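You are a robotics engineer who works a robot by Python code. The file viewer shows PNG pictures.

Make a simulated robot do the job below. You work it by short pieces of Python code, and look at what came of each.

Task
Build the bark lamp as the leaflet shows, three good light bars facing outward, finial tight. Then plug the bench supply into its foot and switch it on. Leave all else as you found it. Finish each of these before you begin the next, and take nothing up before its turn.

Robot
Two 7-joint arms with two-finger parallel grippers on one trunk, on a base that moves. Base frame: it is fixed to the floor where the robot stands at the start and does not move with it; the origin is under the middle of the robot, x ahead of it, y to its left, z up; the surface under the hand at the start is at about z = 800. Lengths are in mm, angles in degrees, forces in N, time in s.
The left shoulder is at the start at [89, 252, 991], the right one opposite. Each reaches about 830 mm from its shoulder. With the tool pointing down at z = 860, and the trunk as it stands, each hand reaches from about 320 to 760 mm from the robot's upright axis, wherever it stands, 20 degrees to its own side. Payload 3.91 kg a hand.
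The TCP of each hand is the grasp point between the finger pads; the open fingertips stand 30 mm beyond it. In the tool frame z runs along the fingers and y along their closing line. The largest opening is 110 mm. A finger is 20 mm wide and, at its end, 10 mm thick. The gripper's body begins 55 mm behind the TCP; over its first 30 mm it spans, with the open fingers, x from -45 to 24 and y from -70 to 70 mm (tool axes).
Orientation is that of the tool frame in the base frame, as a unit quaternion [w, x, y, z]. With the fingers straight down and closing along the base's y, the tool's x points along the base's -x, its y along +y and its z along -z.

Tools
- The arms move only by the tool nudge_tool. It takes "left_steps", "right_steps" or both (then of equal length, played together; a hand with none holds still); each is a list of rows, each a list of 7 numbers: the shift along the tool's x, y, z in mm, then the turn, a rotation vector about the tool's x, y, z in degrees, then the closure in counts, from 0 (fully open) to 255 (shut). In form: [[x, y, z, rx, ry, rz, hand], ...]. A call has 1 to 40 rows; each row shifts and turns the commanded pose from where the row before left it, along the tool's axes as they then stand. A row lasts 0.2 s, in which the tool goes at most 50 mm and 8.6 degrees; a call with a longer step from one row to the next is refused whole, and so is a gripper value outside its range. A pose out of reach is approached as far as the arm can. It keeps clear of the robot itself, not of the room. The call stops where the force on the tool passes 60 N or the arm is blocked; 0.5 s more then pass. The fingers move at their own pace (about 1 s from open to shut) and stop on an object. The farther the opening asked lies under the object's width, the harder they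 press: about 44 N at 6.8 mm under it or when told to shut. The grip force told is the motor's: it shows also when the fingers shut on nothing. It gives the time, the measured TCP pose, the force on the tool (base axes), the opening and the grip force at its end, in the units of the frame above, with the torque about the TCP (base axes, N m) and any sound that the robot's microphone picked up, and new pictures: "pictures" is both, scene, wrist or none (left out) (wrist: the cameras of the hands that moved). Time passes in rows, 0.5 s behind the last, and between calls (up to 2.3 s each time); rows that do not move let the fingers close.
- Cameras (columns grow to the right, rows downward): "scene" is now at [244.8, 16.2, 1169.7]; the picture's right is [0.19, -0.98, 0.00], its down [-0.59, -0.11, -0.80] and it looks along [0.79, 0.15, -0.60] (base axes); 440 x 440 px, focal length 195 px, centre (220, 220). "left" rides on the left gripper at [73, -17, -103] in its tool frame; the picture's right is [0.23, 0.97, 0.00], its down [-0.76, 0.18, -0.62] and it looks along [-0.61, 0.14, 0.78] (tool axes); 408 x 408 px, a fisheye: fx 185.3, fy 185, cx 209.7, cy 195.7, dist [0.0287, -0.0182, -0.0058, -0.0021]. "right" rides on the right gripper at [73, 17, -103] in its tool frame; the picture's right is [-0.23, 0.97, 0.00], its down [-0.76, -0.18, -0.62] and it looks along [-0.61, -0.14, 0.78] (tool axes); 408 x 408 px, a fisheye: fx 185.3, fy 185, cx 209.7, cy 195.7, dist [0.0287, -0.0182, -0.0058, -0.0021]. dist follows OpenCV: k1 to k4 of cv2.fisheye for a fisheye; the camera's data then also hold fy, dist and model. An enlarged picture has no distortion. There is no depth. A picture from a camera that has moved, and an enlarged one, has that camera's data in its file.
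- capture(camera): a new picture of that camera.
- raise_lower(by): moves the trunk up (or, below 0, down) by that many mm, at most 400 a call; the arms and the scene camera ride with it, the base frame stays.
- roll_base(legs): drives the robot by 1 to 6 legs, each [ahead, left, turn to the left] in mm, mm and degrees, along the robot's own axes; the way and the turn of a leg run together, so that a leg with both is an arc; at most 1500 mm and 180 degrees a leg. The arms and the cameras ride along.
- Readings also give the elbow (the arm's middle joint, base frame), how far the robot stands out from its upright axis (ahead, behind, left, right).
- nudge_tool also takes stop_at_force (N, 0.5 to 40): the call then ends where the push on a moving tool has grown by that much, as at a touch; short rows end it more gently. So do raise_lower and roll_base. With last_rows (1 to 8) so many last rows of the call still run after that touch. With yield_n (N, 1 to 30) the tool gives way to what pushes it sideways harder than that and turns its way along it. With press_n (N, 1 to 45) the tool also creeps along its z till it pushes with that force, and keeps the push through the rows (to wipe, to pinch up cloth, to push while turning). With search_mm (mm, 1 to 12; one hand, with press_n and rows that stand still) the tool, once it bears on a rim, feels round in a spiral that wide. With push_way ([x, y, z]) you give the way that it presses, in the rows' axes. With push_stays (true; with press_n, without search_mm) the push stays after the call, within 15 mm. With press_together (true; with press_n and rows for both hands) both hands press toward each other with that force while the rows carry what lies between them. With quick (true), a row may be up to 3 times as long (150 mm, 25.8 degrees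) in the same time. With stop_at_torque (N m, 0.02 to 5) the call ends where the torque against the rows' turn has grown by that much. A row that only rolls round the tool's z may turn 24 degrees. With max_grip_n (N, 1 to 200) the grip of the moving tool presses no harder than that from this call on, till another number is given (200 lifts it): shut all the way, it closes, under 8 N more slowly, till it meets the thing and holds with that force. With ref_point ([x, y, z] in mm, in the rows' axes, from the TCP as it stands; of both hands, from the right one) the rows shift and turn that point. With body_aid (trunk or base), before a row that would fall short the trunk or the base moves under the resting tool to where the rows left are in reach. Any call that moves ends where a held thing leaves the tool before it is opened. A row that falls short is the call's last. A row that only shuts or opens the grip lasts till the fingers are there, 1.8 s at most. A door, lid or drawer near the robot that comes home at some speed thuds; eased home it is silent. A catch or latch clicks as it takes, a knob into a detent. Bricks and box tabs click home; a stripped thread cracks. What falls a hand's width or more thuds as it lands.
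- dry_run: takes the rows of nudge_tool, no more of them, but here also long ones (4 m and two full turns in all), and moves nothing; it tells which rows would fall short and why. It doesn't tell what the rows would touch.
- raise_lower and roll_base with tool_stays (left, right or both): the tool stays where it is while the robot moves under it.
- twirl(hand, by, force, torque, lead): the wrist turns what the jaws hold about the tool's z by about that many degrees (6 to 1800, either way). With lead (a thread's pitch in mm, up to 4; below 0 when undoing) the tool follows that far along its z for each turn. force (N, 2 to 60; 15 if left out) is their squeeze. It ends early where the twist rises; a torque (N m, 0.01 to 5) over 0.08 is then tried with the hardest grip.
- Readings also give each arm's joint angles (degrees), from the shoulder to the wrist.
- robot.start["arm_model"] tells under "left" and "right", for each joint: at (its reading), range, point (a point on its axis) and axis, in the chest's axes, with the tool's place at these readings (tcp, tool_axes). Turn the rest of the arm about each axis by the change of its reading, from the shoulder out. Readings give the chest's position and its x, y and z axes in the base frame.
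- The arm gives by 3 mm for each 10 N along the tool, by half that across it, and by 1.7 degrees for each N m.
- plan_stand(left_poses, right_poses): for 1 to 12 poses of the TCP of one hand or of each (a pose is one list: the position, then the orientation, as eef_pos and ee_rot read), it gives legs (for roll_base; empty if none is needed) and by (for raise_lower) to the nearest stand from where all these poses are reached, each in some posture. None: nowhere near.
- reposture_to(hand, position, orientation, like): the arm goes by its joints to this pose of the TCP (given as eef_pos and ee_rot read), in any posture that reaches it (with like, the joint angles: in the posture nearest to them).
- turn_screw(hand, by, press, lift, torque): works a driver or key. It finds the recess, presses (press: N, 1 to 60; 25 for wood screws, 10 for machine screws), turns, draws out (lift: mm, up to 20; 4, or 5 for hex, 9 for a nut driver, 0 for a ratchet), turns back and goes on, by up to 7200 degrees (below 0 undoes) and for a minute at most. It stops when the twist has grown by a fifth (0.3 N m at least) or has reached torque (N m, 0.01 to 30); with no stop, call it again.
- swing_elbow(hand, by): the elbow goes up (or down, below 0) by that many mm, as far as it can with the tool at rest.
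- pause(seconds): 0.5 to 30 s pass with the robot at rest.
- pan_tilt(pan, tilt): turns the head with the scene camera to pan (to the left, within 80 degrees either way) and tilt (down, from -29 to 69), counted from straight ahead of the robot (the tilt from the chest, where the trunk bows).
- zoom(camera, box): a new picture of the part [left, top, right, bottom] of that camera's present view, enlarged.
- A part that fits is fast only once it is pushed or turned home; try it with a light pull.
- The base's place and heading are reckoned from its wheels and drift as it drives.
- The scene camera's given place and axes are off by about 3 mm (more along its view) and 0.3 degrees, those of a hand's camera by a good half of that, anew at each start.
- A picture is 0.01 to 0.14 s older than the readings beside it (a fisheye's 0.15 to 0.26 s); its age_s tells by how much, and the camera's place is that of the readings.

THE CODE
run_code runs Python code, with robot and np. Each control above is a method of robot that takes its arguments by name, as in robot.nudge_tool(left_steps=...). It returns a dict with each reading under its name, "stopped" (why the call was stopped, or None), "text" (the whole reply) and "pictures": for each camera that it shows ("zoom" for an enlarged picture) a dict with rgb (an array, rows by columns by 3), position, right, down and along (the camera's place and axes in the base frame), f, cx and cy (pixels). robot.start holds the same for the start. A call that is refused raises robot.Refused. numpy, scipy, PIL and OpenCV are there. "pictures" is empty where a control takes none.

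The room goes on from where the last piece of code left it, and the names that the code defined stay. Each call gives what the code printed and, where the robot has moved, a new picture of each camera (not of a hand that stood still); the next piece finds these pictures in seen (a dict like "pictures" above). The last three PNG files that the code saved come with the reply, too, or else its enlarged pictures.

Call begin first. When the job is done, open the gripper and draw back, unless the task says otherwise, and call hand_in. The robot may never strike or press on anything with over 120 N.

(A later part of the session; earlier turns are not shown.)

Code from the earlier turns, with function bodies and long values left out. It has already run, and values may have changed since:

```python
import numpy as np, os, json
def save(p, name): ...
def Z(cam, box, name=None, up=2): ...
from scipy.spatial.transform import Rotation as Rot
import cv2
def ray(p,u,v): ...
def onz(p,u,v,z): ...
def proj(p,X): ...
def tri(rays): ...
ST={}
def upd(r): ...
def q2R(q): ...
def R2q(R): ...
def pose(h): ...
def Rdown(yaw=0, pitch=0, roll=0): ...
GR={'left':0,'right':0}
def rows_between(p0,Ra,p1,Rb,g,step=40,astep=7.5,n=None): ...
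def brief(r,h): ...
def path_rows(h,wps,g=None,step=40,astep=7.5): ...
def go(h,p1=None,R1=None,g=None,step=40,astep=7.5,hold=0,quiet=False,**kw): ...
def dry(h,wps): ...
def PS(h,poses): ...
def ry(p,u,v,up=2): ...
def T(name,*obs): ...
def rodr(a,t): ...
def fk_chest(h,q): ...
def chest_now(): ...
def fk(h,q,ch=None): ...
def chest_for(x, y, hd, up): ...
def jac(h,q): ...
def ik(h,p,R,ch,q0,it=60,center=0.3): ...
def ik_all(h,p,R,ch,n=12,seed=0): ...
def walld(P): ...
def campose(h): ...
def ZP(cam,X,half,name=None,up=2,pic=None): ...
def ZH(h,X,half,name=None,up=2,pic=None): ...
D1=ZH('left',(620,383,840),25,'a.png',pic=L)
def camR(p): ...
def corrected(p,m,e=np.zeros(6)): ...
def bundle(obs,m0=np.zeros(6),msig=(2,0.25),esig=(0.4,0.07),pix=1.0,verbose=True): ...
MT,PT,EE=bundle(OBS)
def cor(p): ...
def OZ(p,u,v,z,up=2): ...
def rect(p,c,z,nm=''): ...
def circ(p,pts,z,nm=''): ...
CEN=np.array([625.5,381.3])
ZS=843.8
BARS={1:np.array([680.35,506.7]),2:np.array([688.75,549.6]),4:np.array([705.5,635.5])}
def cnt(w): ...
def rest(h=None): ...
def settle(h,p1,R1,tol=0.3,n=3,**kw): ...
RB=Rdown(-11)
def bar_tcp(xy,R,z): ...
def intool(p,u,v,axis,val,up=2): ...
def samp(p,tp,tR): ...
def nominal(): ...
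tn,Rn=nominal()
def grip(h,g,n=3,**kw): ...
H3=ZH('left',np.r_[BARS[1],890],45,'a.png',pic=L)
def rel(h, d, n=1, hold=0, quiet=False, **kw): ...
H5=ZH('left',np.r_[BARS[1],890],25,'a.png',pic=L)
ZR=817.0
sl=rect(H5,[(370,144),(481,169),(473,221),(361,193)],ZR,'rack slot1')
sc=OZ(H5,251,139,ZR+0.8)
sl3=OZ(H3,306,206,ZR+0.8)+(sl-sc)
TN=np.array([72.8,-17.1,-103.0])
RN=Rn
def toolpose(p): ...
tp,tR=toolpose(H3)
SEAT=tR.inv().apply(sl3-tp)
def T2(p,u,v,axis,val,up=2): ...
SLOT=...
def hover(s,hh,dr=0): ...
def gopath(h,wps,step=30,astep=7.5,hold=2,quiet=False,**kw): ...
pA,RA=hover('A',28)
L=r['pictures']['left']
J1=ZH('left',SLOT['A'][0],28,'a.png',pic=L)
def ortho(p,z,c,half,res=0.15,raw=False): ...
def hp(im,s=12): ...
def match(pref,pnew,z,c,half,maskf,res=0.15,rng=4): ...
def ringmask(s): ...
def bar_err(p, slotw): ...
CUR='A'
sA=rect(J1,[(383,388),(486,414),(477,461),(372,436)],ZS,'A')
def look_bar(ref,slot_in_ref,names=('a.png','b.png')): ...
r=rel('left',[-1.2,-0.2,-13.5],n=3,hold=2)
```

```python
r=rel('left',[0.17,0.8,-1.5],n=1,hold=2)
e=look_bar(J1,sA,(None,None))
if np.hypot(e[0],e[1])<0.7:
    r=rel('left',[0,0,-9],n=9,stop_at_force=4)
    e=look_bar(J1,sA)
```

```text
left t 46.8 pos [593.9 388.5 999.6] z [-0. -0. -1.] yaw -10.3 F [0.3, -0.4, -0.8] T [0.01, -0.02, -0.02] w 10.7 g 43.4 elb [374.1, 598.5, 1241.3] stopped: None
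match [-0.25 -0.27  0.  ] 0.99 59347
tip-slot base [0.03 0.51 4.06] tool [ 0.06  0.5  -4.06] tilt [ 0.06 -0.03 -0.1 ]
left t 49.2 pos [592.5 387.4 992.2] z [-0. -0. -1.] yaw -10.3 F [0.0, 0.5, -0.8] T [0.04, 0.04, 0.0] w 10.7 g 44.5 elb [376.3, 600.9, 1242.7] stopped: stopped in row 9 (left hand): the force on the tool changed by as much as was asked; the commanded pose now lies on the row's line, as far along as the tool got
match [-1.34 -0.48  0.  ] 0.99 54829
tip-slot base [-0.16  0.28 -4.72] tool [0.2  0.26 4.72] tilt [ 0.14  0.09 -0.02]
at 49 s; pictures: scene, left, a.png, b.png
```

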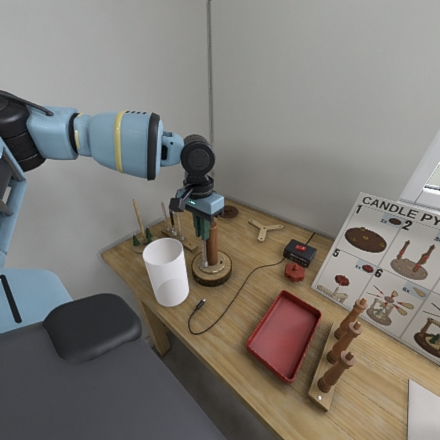

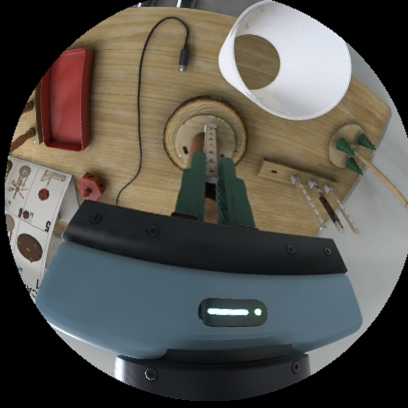

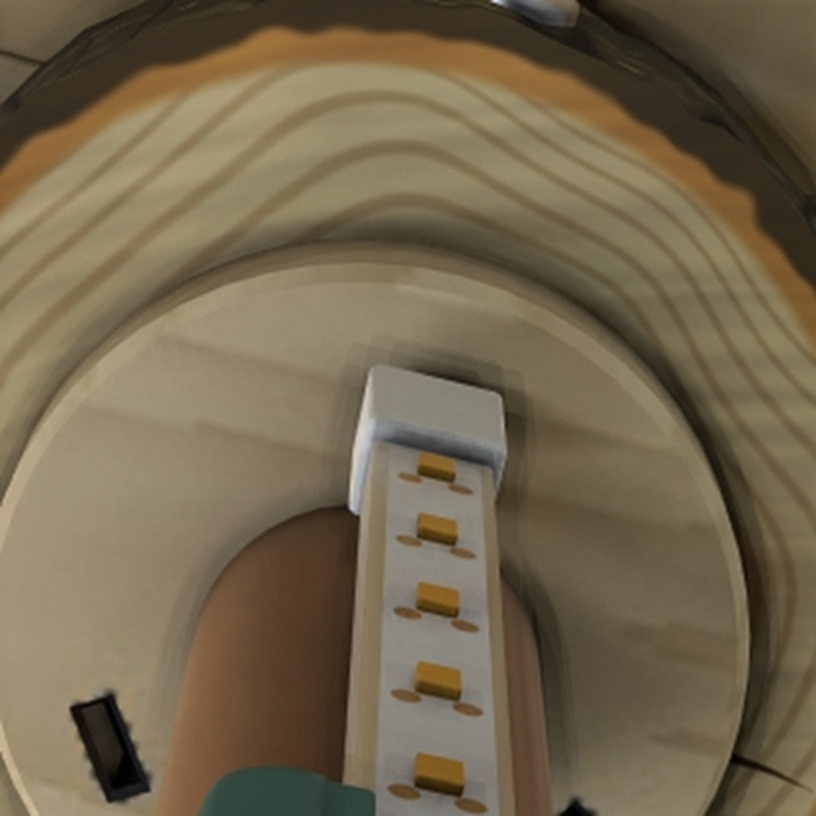

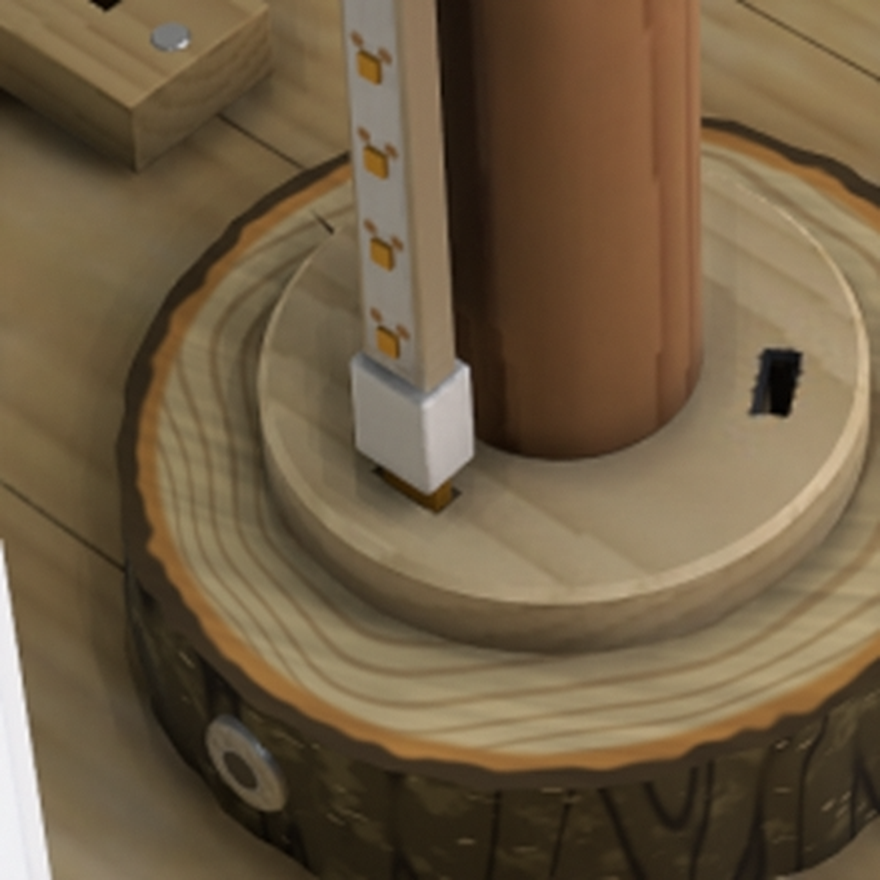

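```python
r=rel('left',[0,0,-13],n=13,stop_at_force=20); print(r['text'])
e=look_bar(J1,sA)
```

```text
left t 52.1 pos [592.1 388.5 986.8] z [-0. -0. -1.] yaw -10.3 F [-1.3, 1.3, 15.1] T [0.06, 0.13, 0.02] w 10.7 g 44.1 elb [376.1, 600.0, 1238.0] stopped: None
t: 52.1
left_eef_pos: [592.1, 388.5, 986.8]
left_ee_rot: [0.0, 0.09, 0.996, -0.001]
left_wrist_force: [-1.3, 1.3, 15.1]
left_torque: [0.06, 0.13, 0.02]
left_width: 10.7
left_gripper_force: 44.1
left_joint angles: [-15.5, 123.0, 41.7, 108.5, 109.9, -75.9, 39.4]
left_elbow: [376.1, 600.0, 1238.0]
right_eef_pos: [448.0, -52.6, 1196.2]
right_ee_rot: [-0.001, 0.096, 0.995, 0.0]
right_wrist_force: [-0.1, -0.5, -0.3]
right_torque: [-0.03, -0.01, 0.01]
right_width: 110.0
right_gripper_force: 0.0
right_joint angles: [141.2, 25.7, -69.5, 97.4, -63.3, 115.6, -98.3]
right_elbow: [334.5, -298.6, 1243.7]
left joints allow a turn about the tool's z of: [210.0, -150.0]
trunk travel left (down, up): [-377.0, 137.0]
robot x, y, heading: [59.0, 132.3, -10.7]
stands out: [526.0, 299.0, 600.0, 445.0]
chest position: [108.3, 121.7, 1122.8]
chest axes: [[0.8609, -0.1668, -0.4806], [0.1905, 0.9817, 0.0006], [0.4717, -0.0921, 0.8769]]
head pan, tilt: [40.1, 35.0]
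heard: snap
match [ 0.61 -0.62  0.  ] 0.99 52294
tip-slot base [ -0.11   0.33 -10.89] tool [ 0.2   0.33 10.89] tilt [ 0.13 -0.16  0.09]
at 52 s; pictures: scene, left, a.png, b.png
```

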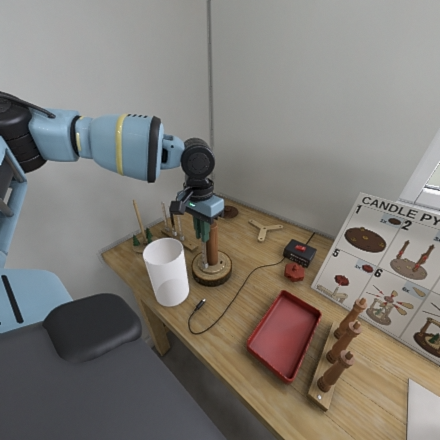

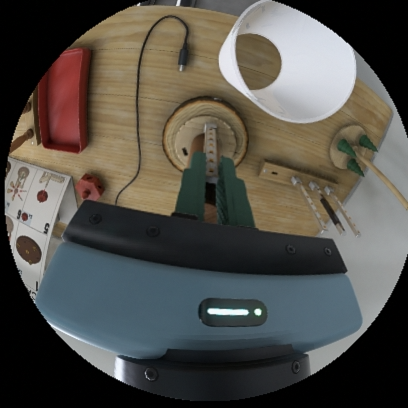

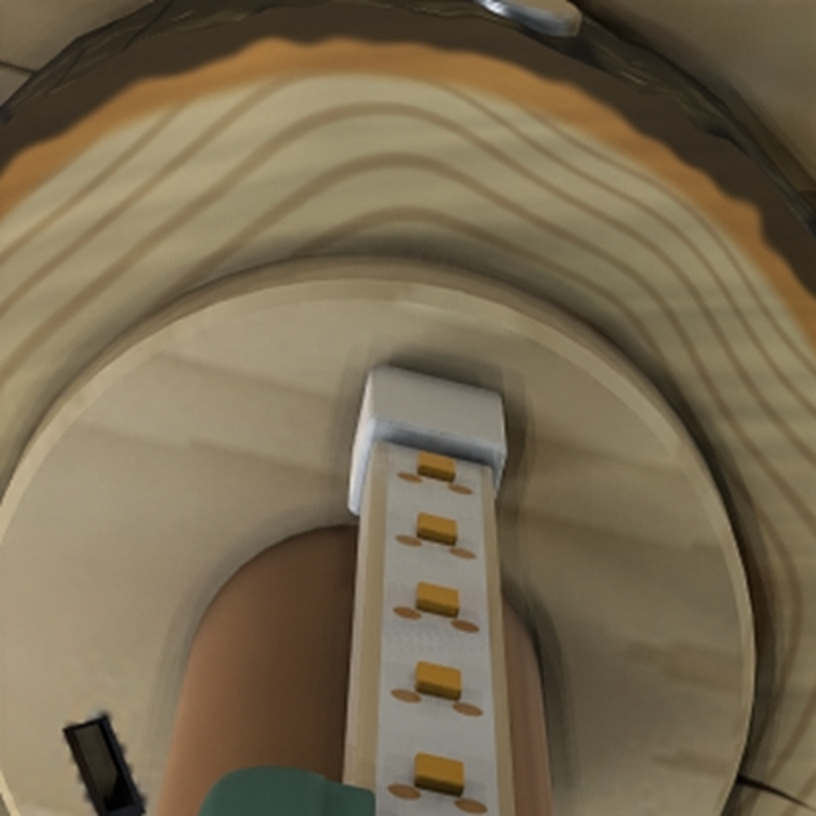

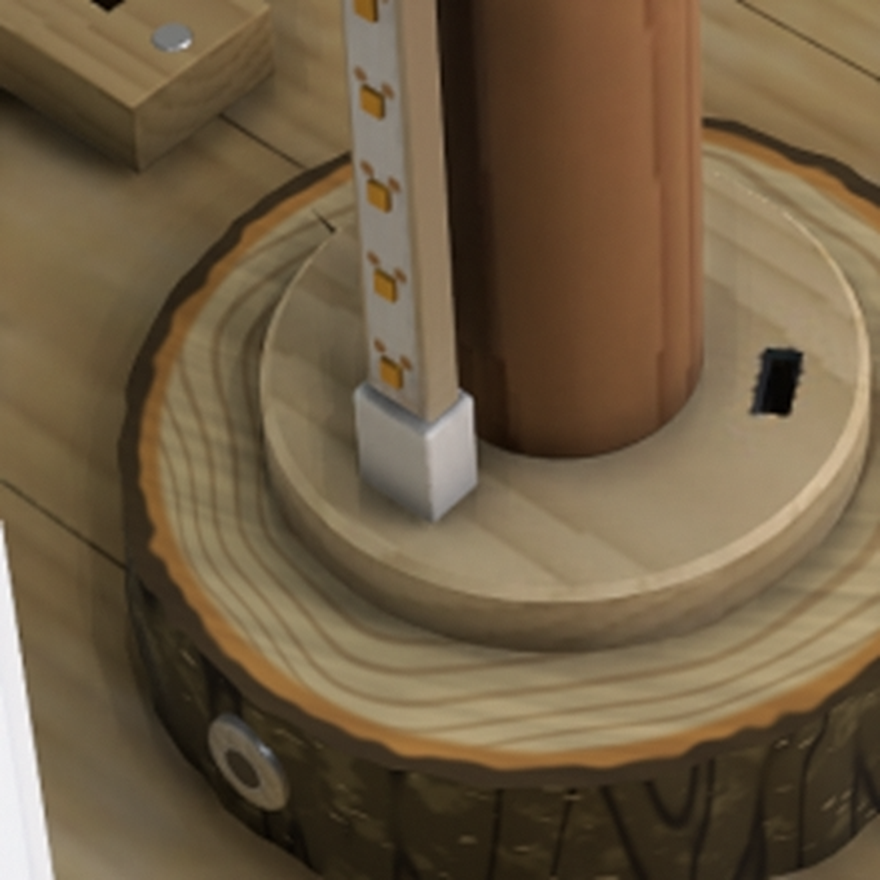

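```python
def brief(r,h):
    p,R=pose(h)
    print(h,'t',r.get('t'),'pos',p,'z',R.apply([0,0,1]).round(3).tolist(),'yaw %.1f'%np.degrees(np.arctan2(*(R.apply([0,1,0])[[0,1]]*[-1,1]))),'F',r.get(h+'_wrist_force'),'T',r.get(h+'_torque'),'w',r.get(h+'_width'),'g',r.get(h+'_gripper_force'),'elb',r.get(h+'_elbow'),'| stopped:',r.get('stopped'))
    known=('t','trunk travel left (down, up)','robot x, y, heading','stands out','chest position','chest axes','head pan, tilt')
    for l in r['text'].split('\n'):
        k=l.split(':')[0]
        if k in known or k.split('_')[-1] in('pos','rot','force','torque','width','joint angles','elbow') or 'joints allow' in k or l==r.get('stopped'): continue
        if l.strip(): print('   >',l)
r=rel('left',[0,0,5],n=3,hold=3)
r=grip('left',cnt(30),n=3)
r=rel('left',[0,0,75],n=4)
r=gopath('left',[([610,450,1085],RB),(bar_tcp(BARS[2],RB,1070),RB),(bar_tcp(BARS[2],RB,990),RB)],step=30)
K1=ZH('left',np.r_[BARS[2],940],40,'a.png')
ZP('scene',np.r_[CEN,910],45,'b.png');
```

```text
left t 53.3 pos [592.6 388.9 986.8] z [-0.001, -0.006, -1.0] yaw -10.4 F [-0.7, -1.6, 2.3] T [-0.13, 0.02, 0.03] w 10.7 g 44.2 elb [376.1, 600.0, 1238.0] | stopped: None
   > left_mean force: [-0.29, -0.89, 2.09]
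   > right_mean force: [-0.05, 0.06, -0.06]
left t 54.3 pos [593.5 388.6 984.9] z [0.008, -0.001, -1.0] yaw -10.3 F [-0.3, -0.3, -0.3] T [0.02, 0.0, 0.02] w 30.8 g 0.1 elb [375.6, 599.2, 1238.1] | stopped: None
   > left_mean force: [-0.22, -0.48, 0.41]
   > right_mean force: [0.28, -0.03, -0.1]
left t 55.6 pos [ 591.8  388.  1061. ] z [0.008, -0.001, -1.0] yaw -10.3 F [-0.7, 0.5, -0.1] T [0.0, 0.0, -0.01] w 30.8 g 0.0 elb [363.3, 599.4, 1264.2] | stopped: None
left t 58.5 pos [684.3 550.2 987.6] z [-0.004, 0.0, -1.0] yaw -10.9 F [0.1, 0.3, 0.4] T [-0.01, -0.03, 0.01] w 30.8 g 0.0 elb [386.5, 607.2, 1210.0] | stopped: None
   > left_mean force: [0.51, -0.03, -0.46]
   > right_mean force: [-0.3, -0.01, -0.24]
at 59 s; pictures: scene, left, a.png, b.png
```

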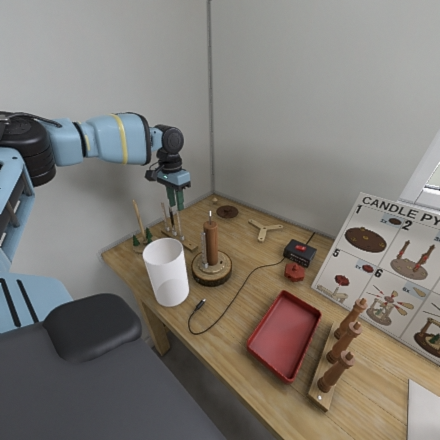

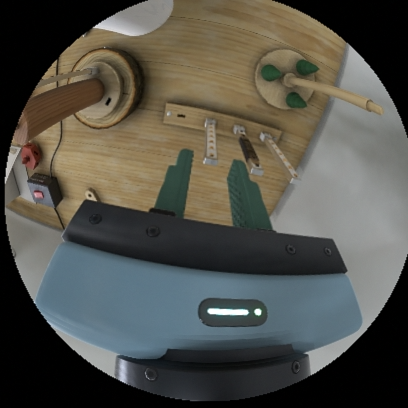

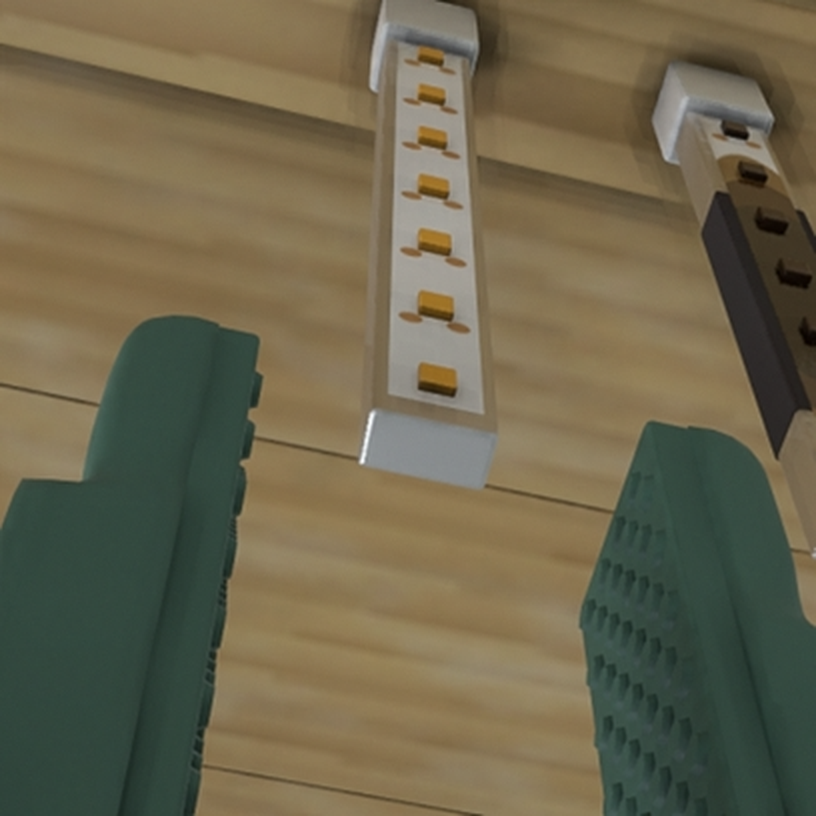

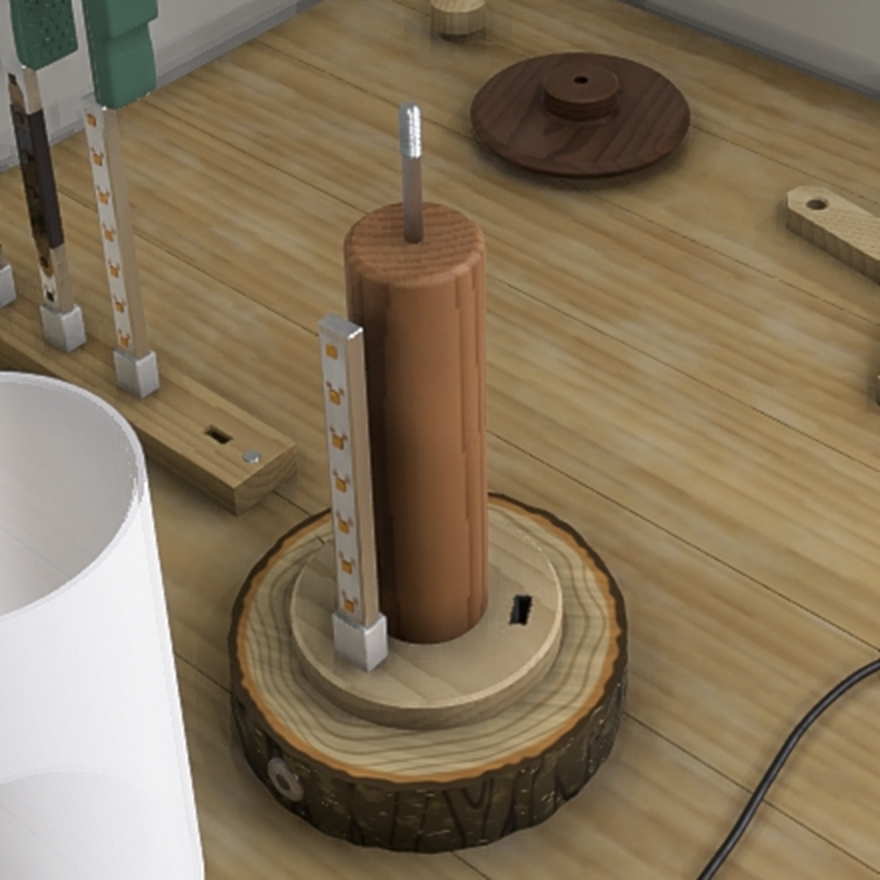

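```python
def pick_bar(K,corners,xy):
    b=rect(K,corners,949.4,'bar'); tp,tR=toolpose(K)
    want=bar_tcp(b[:2],RB,959.4); d=want-tp; print('move',d)
    p,R=pose('left')
    r=go('left',p+d,RB,step=6,hold=2,stop_at_force=5)
    assert r['stopped'] is None
    r=grip('left',255)
    Hs=ZH('left',np.r_[xy,890],45,'a.png')
    r=rel('left',[0,0,16],n=8,stop_at_force=15)
    assert r['stopped'] is None
    r=rel('left',[0,0,44],n=3,hold=2)
    Hf=ZH('left',np.r_[xy,890],25,'b.png')
    return Hs,Hf
Hs2,Hf2=pick_bar(K1,[(372,408),(497,432),(486,489),(360,463)],BARS[2])
```

```text
bar [688.11 550.14 949.4 ] len 11.6 wid 5.7 long dir 79.9
move [  0.28   0.48 -28.89]
left t 60.2 pos [686.3 550.5 958.9] z [-0.004, 0.0, -1.0] yaw -10.9 F [0.1, 0.2, 0.0] T [0.0, -0.02, 0.02] w 30.8 g 0.1 elb [388.4, 607.9, 1201.1] | stopped: None
   > left_mean force: [0.04, 0.21, -0.22]
   > right_mean force: [-0.78, 0.0, -0.59]
left t 61.4 pos [686.4 550.5 958.9] z [-0.004, 0.0, -1.0] yaw -10.9 F [-0.3, 0.3, 0.0] T [0.01, 0.01, 0.02] w 10.5 g 44.1 elb [388.4, 607.9, 1201.1] | stopped: None
   > left_mean force: [0.02, -0.03, -0.32]
   > right_mean force: [-0.23, 0.08, -0.03]
left t 63.3 pos [686.5 550.1 974.1] z [-0.004, 0.0, -1.0] yaw -10.9 F [0.3, 0.5, 0.3] T [0.01, 0.05, 0.03] w 10.5 g 44.3 elb [386.8, 607.9, 1206.8] | stopped: None
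left t 64.5 pos [ 686.7  553.  1020. ] z [-0.004, 0.0, -1.0] yaw -10.9 F [-0.3, -0.1, -0.6] T [0.01, 0.02, -0.02] w 10.5 g 43.6 elb [384.9, 605.1, 1220.7] | stopped: None
   > left_mean force: [0.24, 0.23, -0.27]
   > right_mean force: [-0.13, 0.28, 0.24]
at 64 s; pictures: scene, left, a.png, b.png
```

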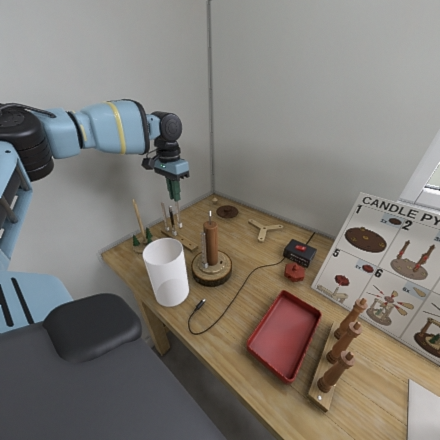

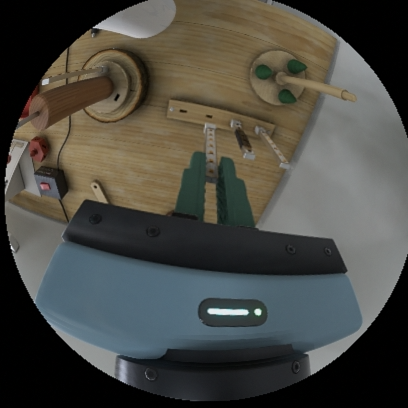

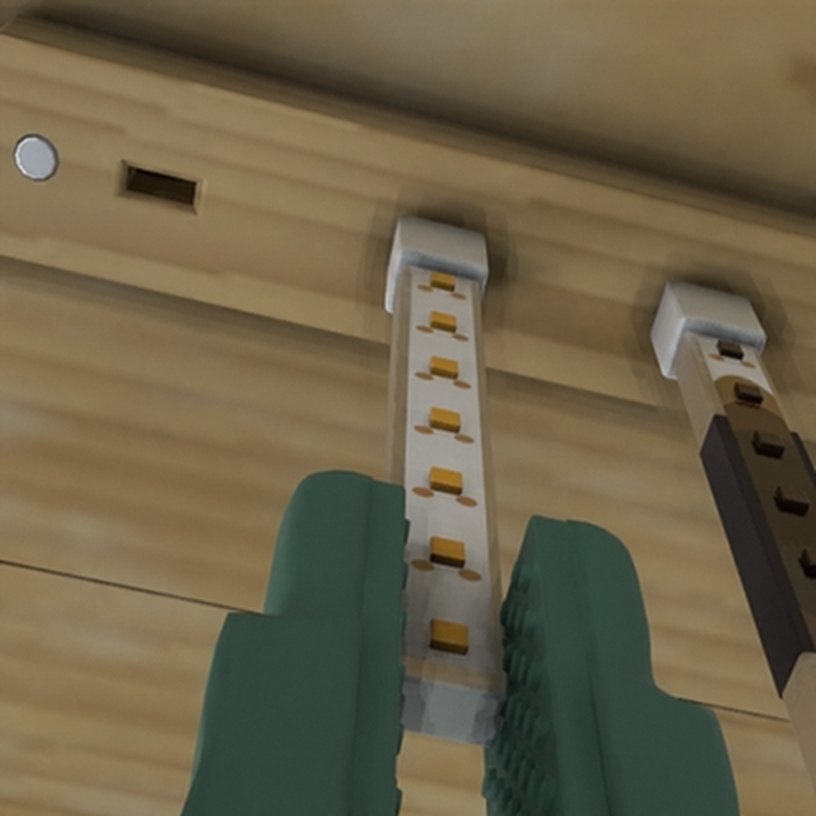

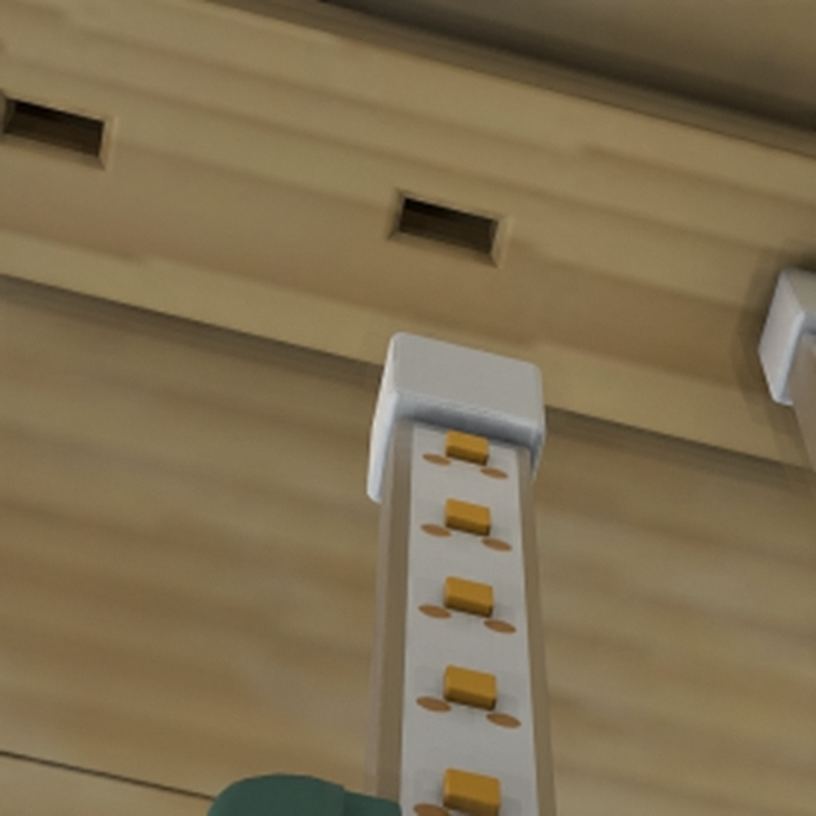

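```python
def set_seat(Hs,Hf,c1,c2):
    global SEAT
    z=(toolpose(Hs)[0][2]-ZR)
    a=T2(Hf,*c1,2,z);b=T2(Hf,*c2,2,z); m=(a+b)/2
    SEAT=np.array([m[0]-4.38,m[1]+0.1,z]); print('collar',a,b,'SEAT',SEAT)
set_seat(Hs2,Hf2,(396,332),(540,366))
CUR='B'; pB,RBB=hover('B',28)
wps=[([695,450,1025],Rdown(30)),([695,370,1025],Rdown(70)),([665,325,1022],Rdown(100)),(hover('B',35,18)[0],RBB)]
dry('left',wps+[(pB,RBB),(hover('B',-8)[0],RBB)])
r=gopath('left',wps,step=22,hold=0)
r=go('left',pB,RBB,step=6,hold=2); print(pB,ST['left_joint angles'])
J3=ZH('left',SLOT['B'][0],28,'a.png')
ZP('scene',SLOT['B'][0]+[0,0,10],22,'b.png');
```

```text
collar [  0.78  -7.1  141.63] [  0.86   6.28 141.63] SEAT [ -3.56  -0.31 141.63]
every row is in reach
left t 68.6 pos [ 640.6  330.1 1018.3] z [-0.002, 0.001, -1.0] yaw 109.4 F [0.0, -0.9, 0.2] T [-0.01, -0.03, 0.0] w 10.5 g 44.1 elb [413.4, 531.6, 1275.9] | stopped: None
left t 69.8 pos [ 637.4  350.5 1015.6] z [0.004, 0.002, -1.0] yaw 109.6 F [0.3, -0.5, 0.0] T [0.01, -0.02, -0.03] w 10.5 g 44.2 elb [406.4, 542.6, 1270.8] | stopped: None
   > left_mean force: [-0.28, 0.28, 0.02]
   > right_mean force: [-0.37, -0.22, -0.31]
[ 636.65  349.14 1013.43] [-17.0, 135.3, 41.5, 96.6, 118.9, -74.4, 155.5]
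at 70 s; pictures: scene, left, a.png, b.png
```

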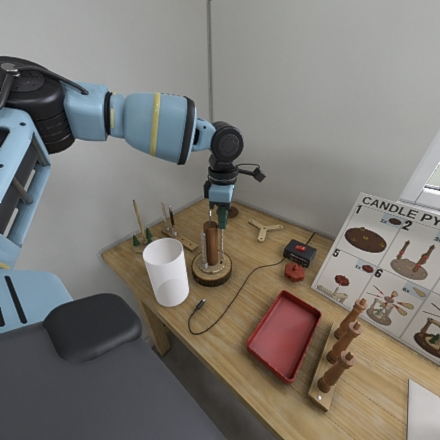

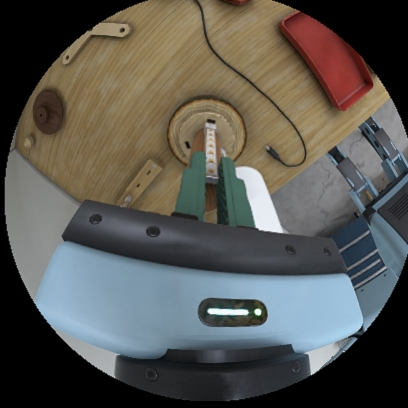

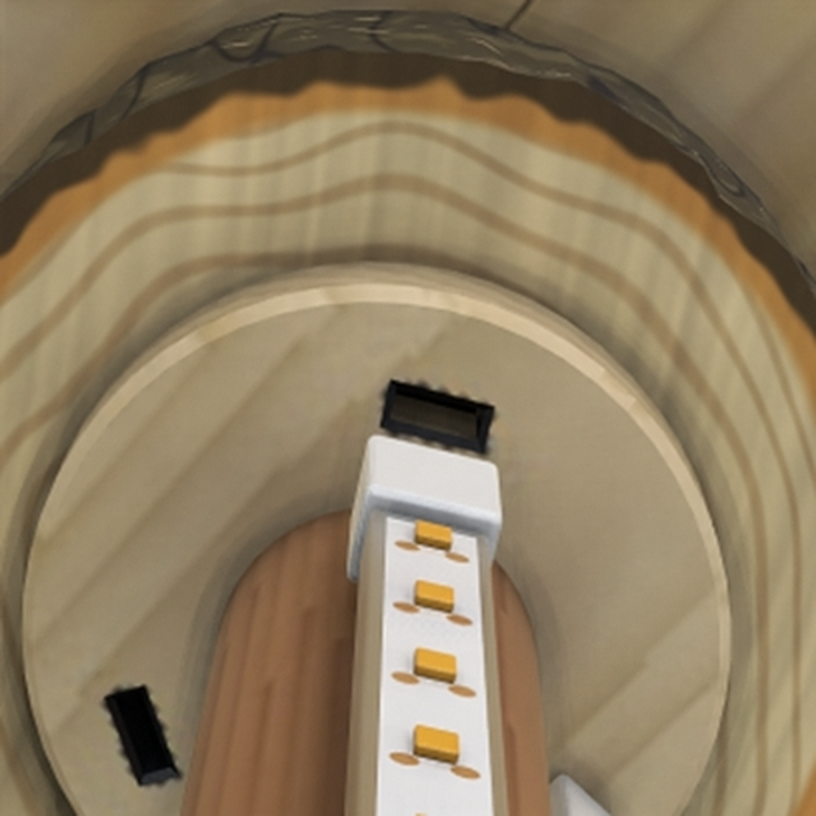

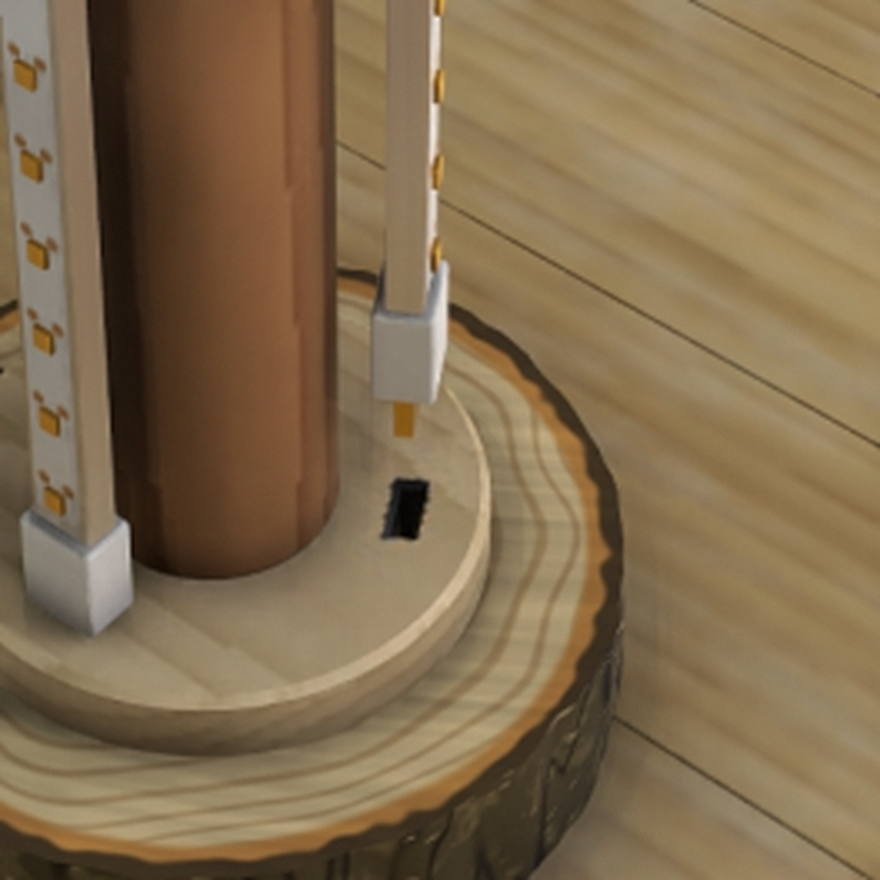

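```python
def feed(ref,sl):
    e=bar_err(ref,sl)
    rel('left',[-e[0],-e[1],-(e[2]-4)],n=3,hold=2,quiet=True)
    for i in range(5):
        e=look_bar(ref,sl,(None,None))
        if np.hypot(e[0],e[1])<0.55: break
        rel('left',[-0.8*e[0],-0.8*e[1],-0.7*(e[2]-3)],n=1,hold=2,quiet=True)
    else:
        return look_bar(ref,sl)
    r=rel('left',[0,0,-e[2]-5],n=9,stop_at_force=4)
    return look_bar(ref,sl)
sB=rect(J3,[(389,379),(496,405),(486,453),(379,427)],ZS,'B')
print('collar',T2(J3,372,434,2,SEAT[2]),T2(J3,496,462,2,SEAT[2]))
e=feed(J3,sB)
```

```text
B [635.45 351.36 843.8 ] len 12.7 wid 5.4 long dir 19.9
collar [  0.82  -6.98 141.63] [  1.02   6.27 141.63]
tip-slot base [ 1.45  0.27 19.34] tool [  0.24  -1.55 -19.33] tilt [ 0.29  0.04 -0.19]
match [0.41 1.95 0.  ] 0.99 54953
tip-slot base [-1.28  0.6   2.7 ] tool [-1.    0.99 -2.71] tilt [ 0.33 -0.09 -0.1 ]
match [0.45 2.29 0.  ] 0.99 54707
tip-slot base [0.43 0.35 2.44] tool [-0.18 -0.53 -2.44] tilt [ 0.26 -0.04 -0.08]
match [-0.12  1.59  0.  ] 0.99 55062
tip-slot base [-0.55 -0.75  4.77] tool [ 0.51  0.75 -4.77] tilt [ 0.25 -0.05 -0.14]
match [0.08 1.26 0.  ] 0.99 55389
tip-slot base [ 0.65 -0.34  4.44] tool [ 0.53 -0.51 -4.44] tilt [ 0.24 -0.03 -0.13]
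match [0.09 1.27 0.  ] 0.99 53619
tip-slot base [-0.32 -0.79  1.34] tool [ 0.63  0.57 -1.35] tilt [ 0.21  0.05 -0.08]
match [0.55 1.97 0.  ] 0.99 54535
tip-slot base [0.56 1.04 3.55] tool [-0.79 -0.89 -3.55] tilt [ 0.27  0.03 -0.15]
at 75 s; pictures: scene, left, a.png, b.png
```

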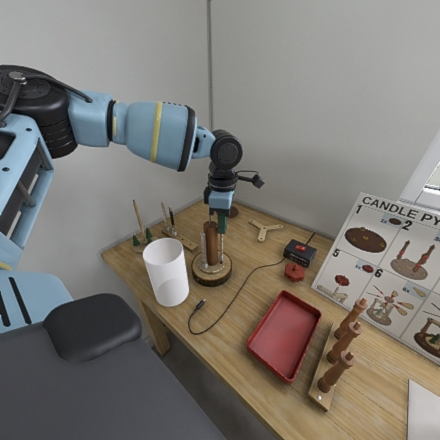

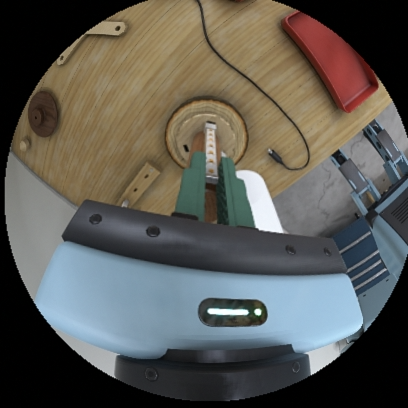

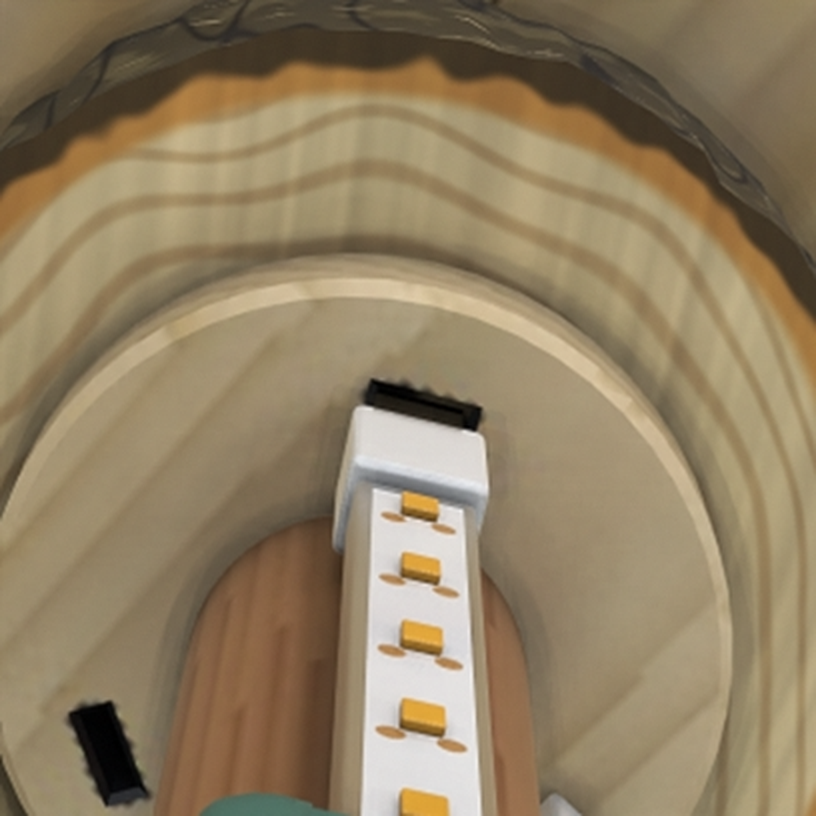

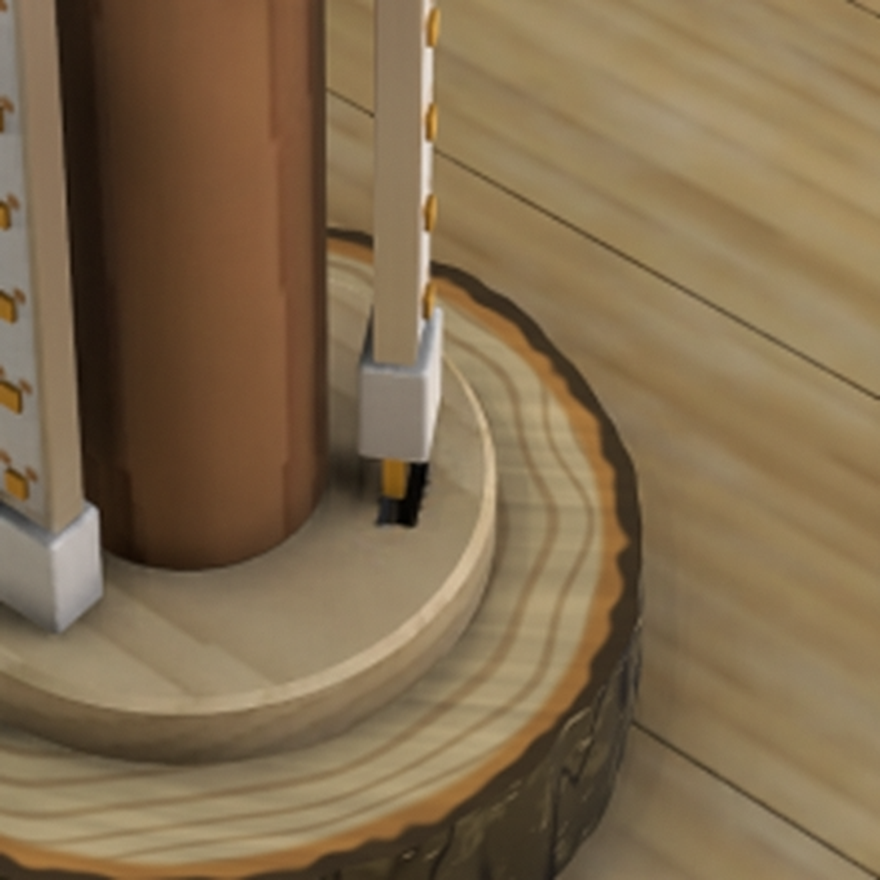

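```python
def down_in(e,depth=5,f=4):
    p,R=pose('left'); g=GR['left']
    d=R.inv().apply([-0.9*e[0],-0.9*e[1],0]); n=int(np.ceil(e[2]+depth))
    rows=[[float(d[0]),float(d[1]),0,0,0,0,g]]+[[0,0,0,0,0,0,g]]+[[0,0,float((e[2]+depth)/n),0,0,0,g]]*n
    r=upd(robot.nudge_tool(left_steps=rows,stop_at_force=f)); brief(r,'left'); return r
r=down_in(e)
e=look_bar(J3,sB)
```

```text
left t 77.5 pos [637.4 348.7 991.2] z [0.001, 0.002, -1.0] yaw 109.6 F [0.0, 0.3, -1.3] T [-0.03, 0.0, -0.01] w 10.5 g 44.1 elb [411.9, 545.0, 1261.1] | stopped: stopped in row 11 (left hand): the force on the tool changed by as much as was asked; the commanded pose now lies on the row's line, as far along as the tool got
match [1.71 1.3  0.  ] 0.99 51013
tip-slot base [ 0.36 -0.6  -3.66] tool [ 0.69 -0.14  3.66] tilt [ 0.02 -0.06 -0.05]
at 78 s; pictures: scene, left, a.png, b.png
```

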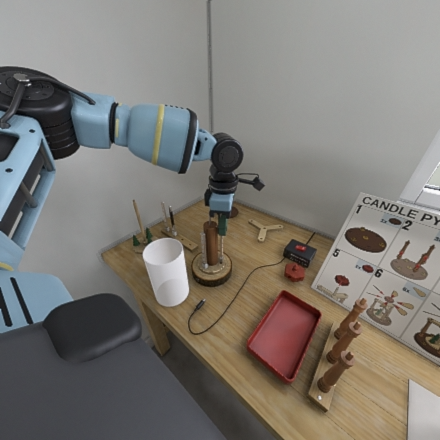

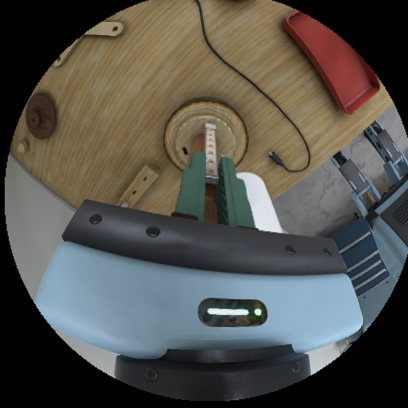

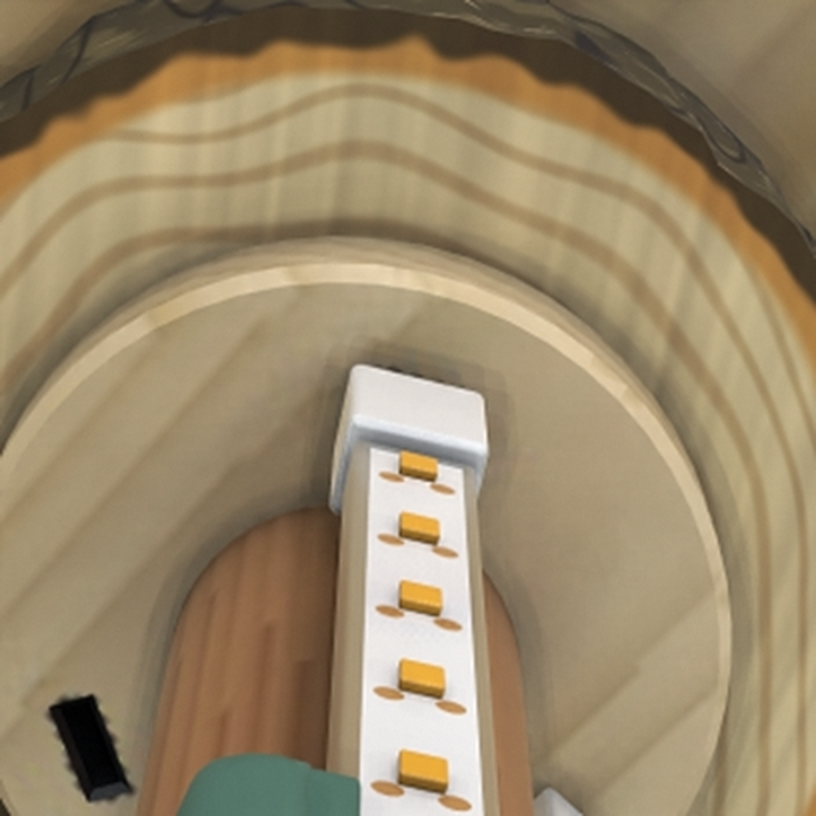

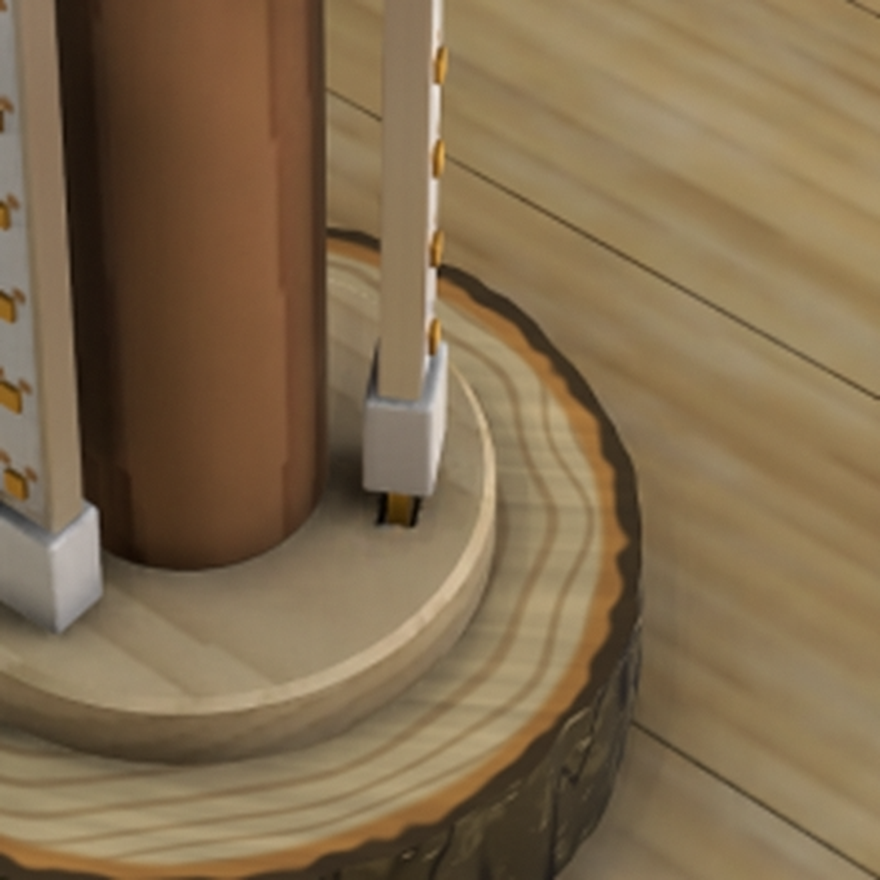

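```python
r=rel('left',[0,0,-13],n=13,stop_at_force=20)
e=look_bar(J3,sB)
```

```text
left t 80.5 pos [635.9 348.9 986.4] z [0.006, 0.005, -1.0] yaw 109.8 F [-1.1, 0.1, 13.3] T [0.12, 0.2, 0.04] w 10.5 g 44.1 elb [414.2, 544.2, 1260.2] | stopped: None
   > heard: snap
match [-0.2   1.32  0.  ] 0.99 49164
tip-slot base [ 0.52 -0.74 -9.25] tool [ 0.87 -0.19  9.25] tilt [ 0.35  0.02 -0.15]
at 80 s; pictures: scene, left, a.png, b.png
```

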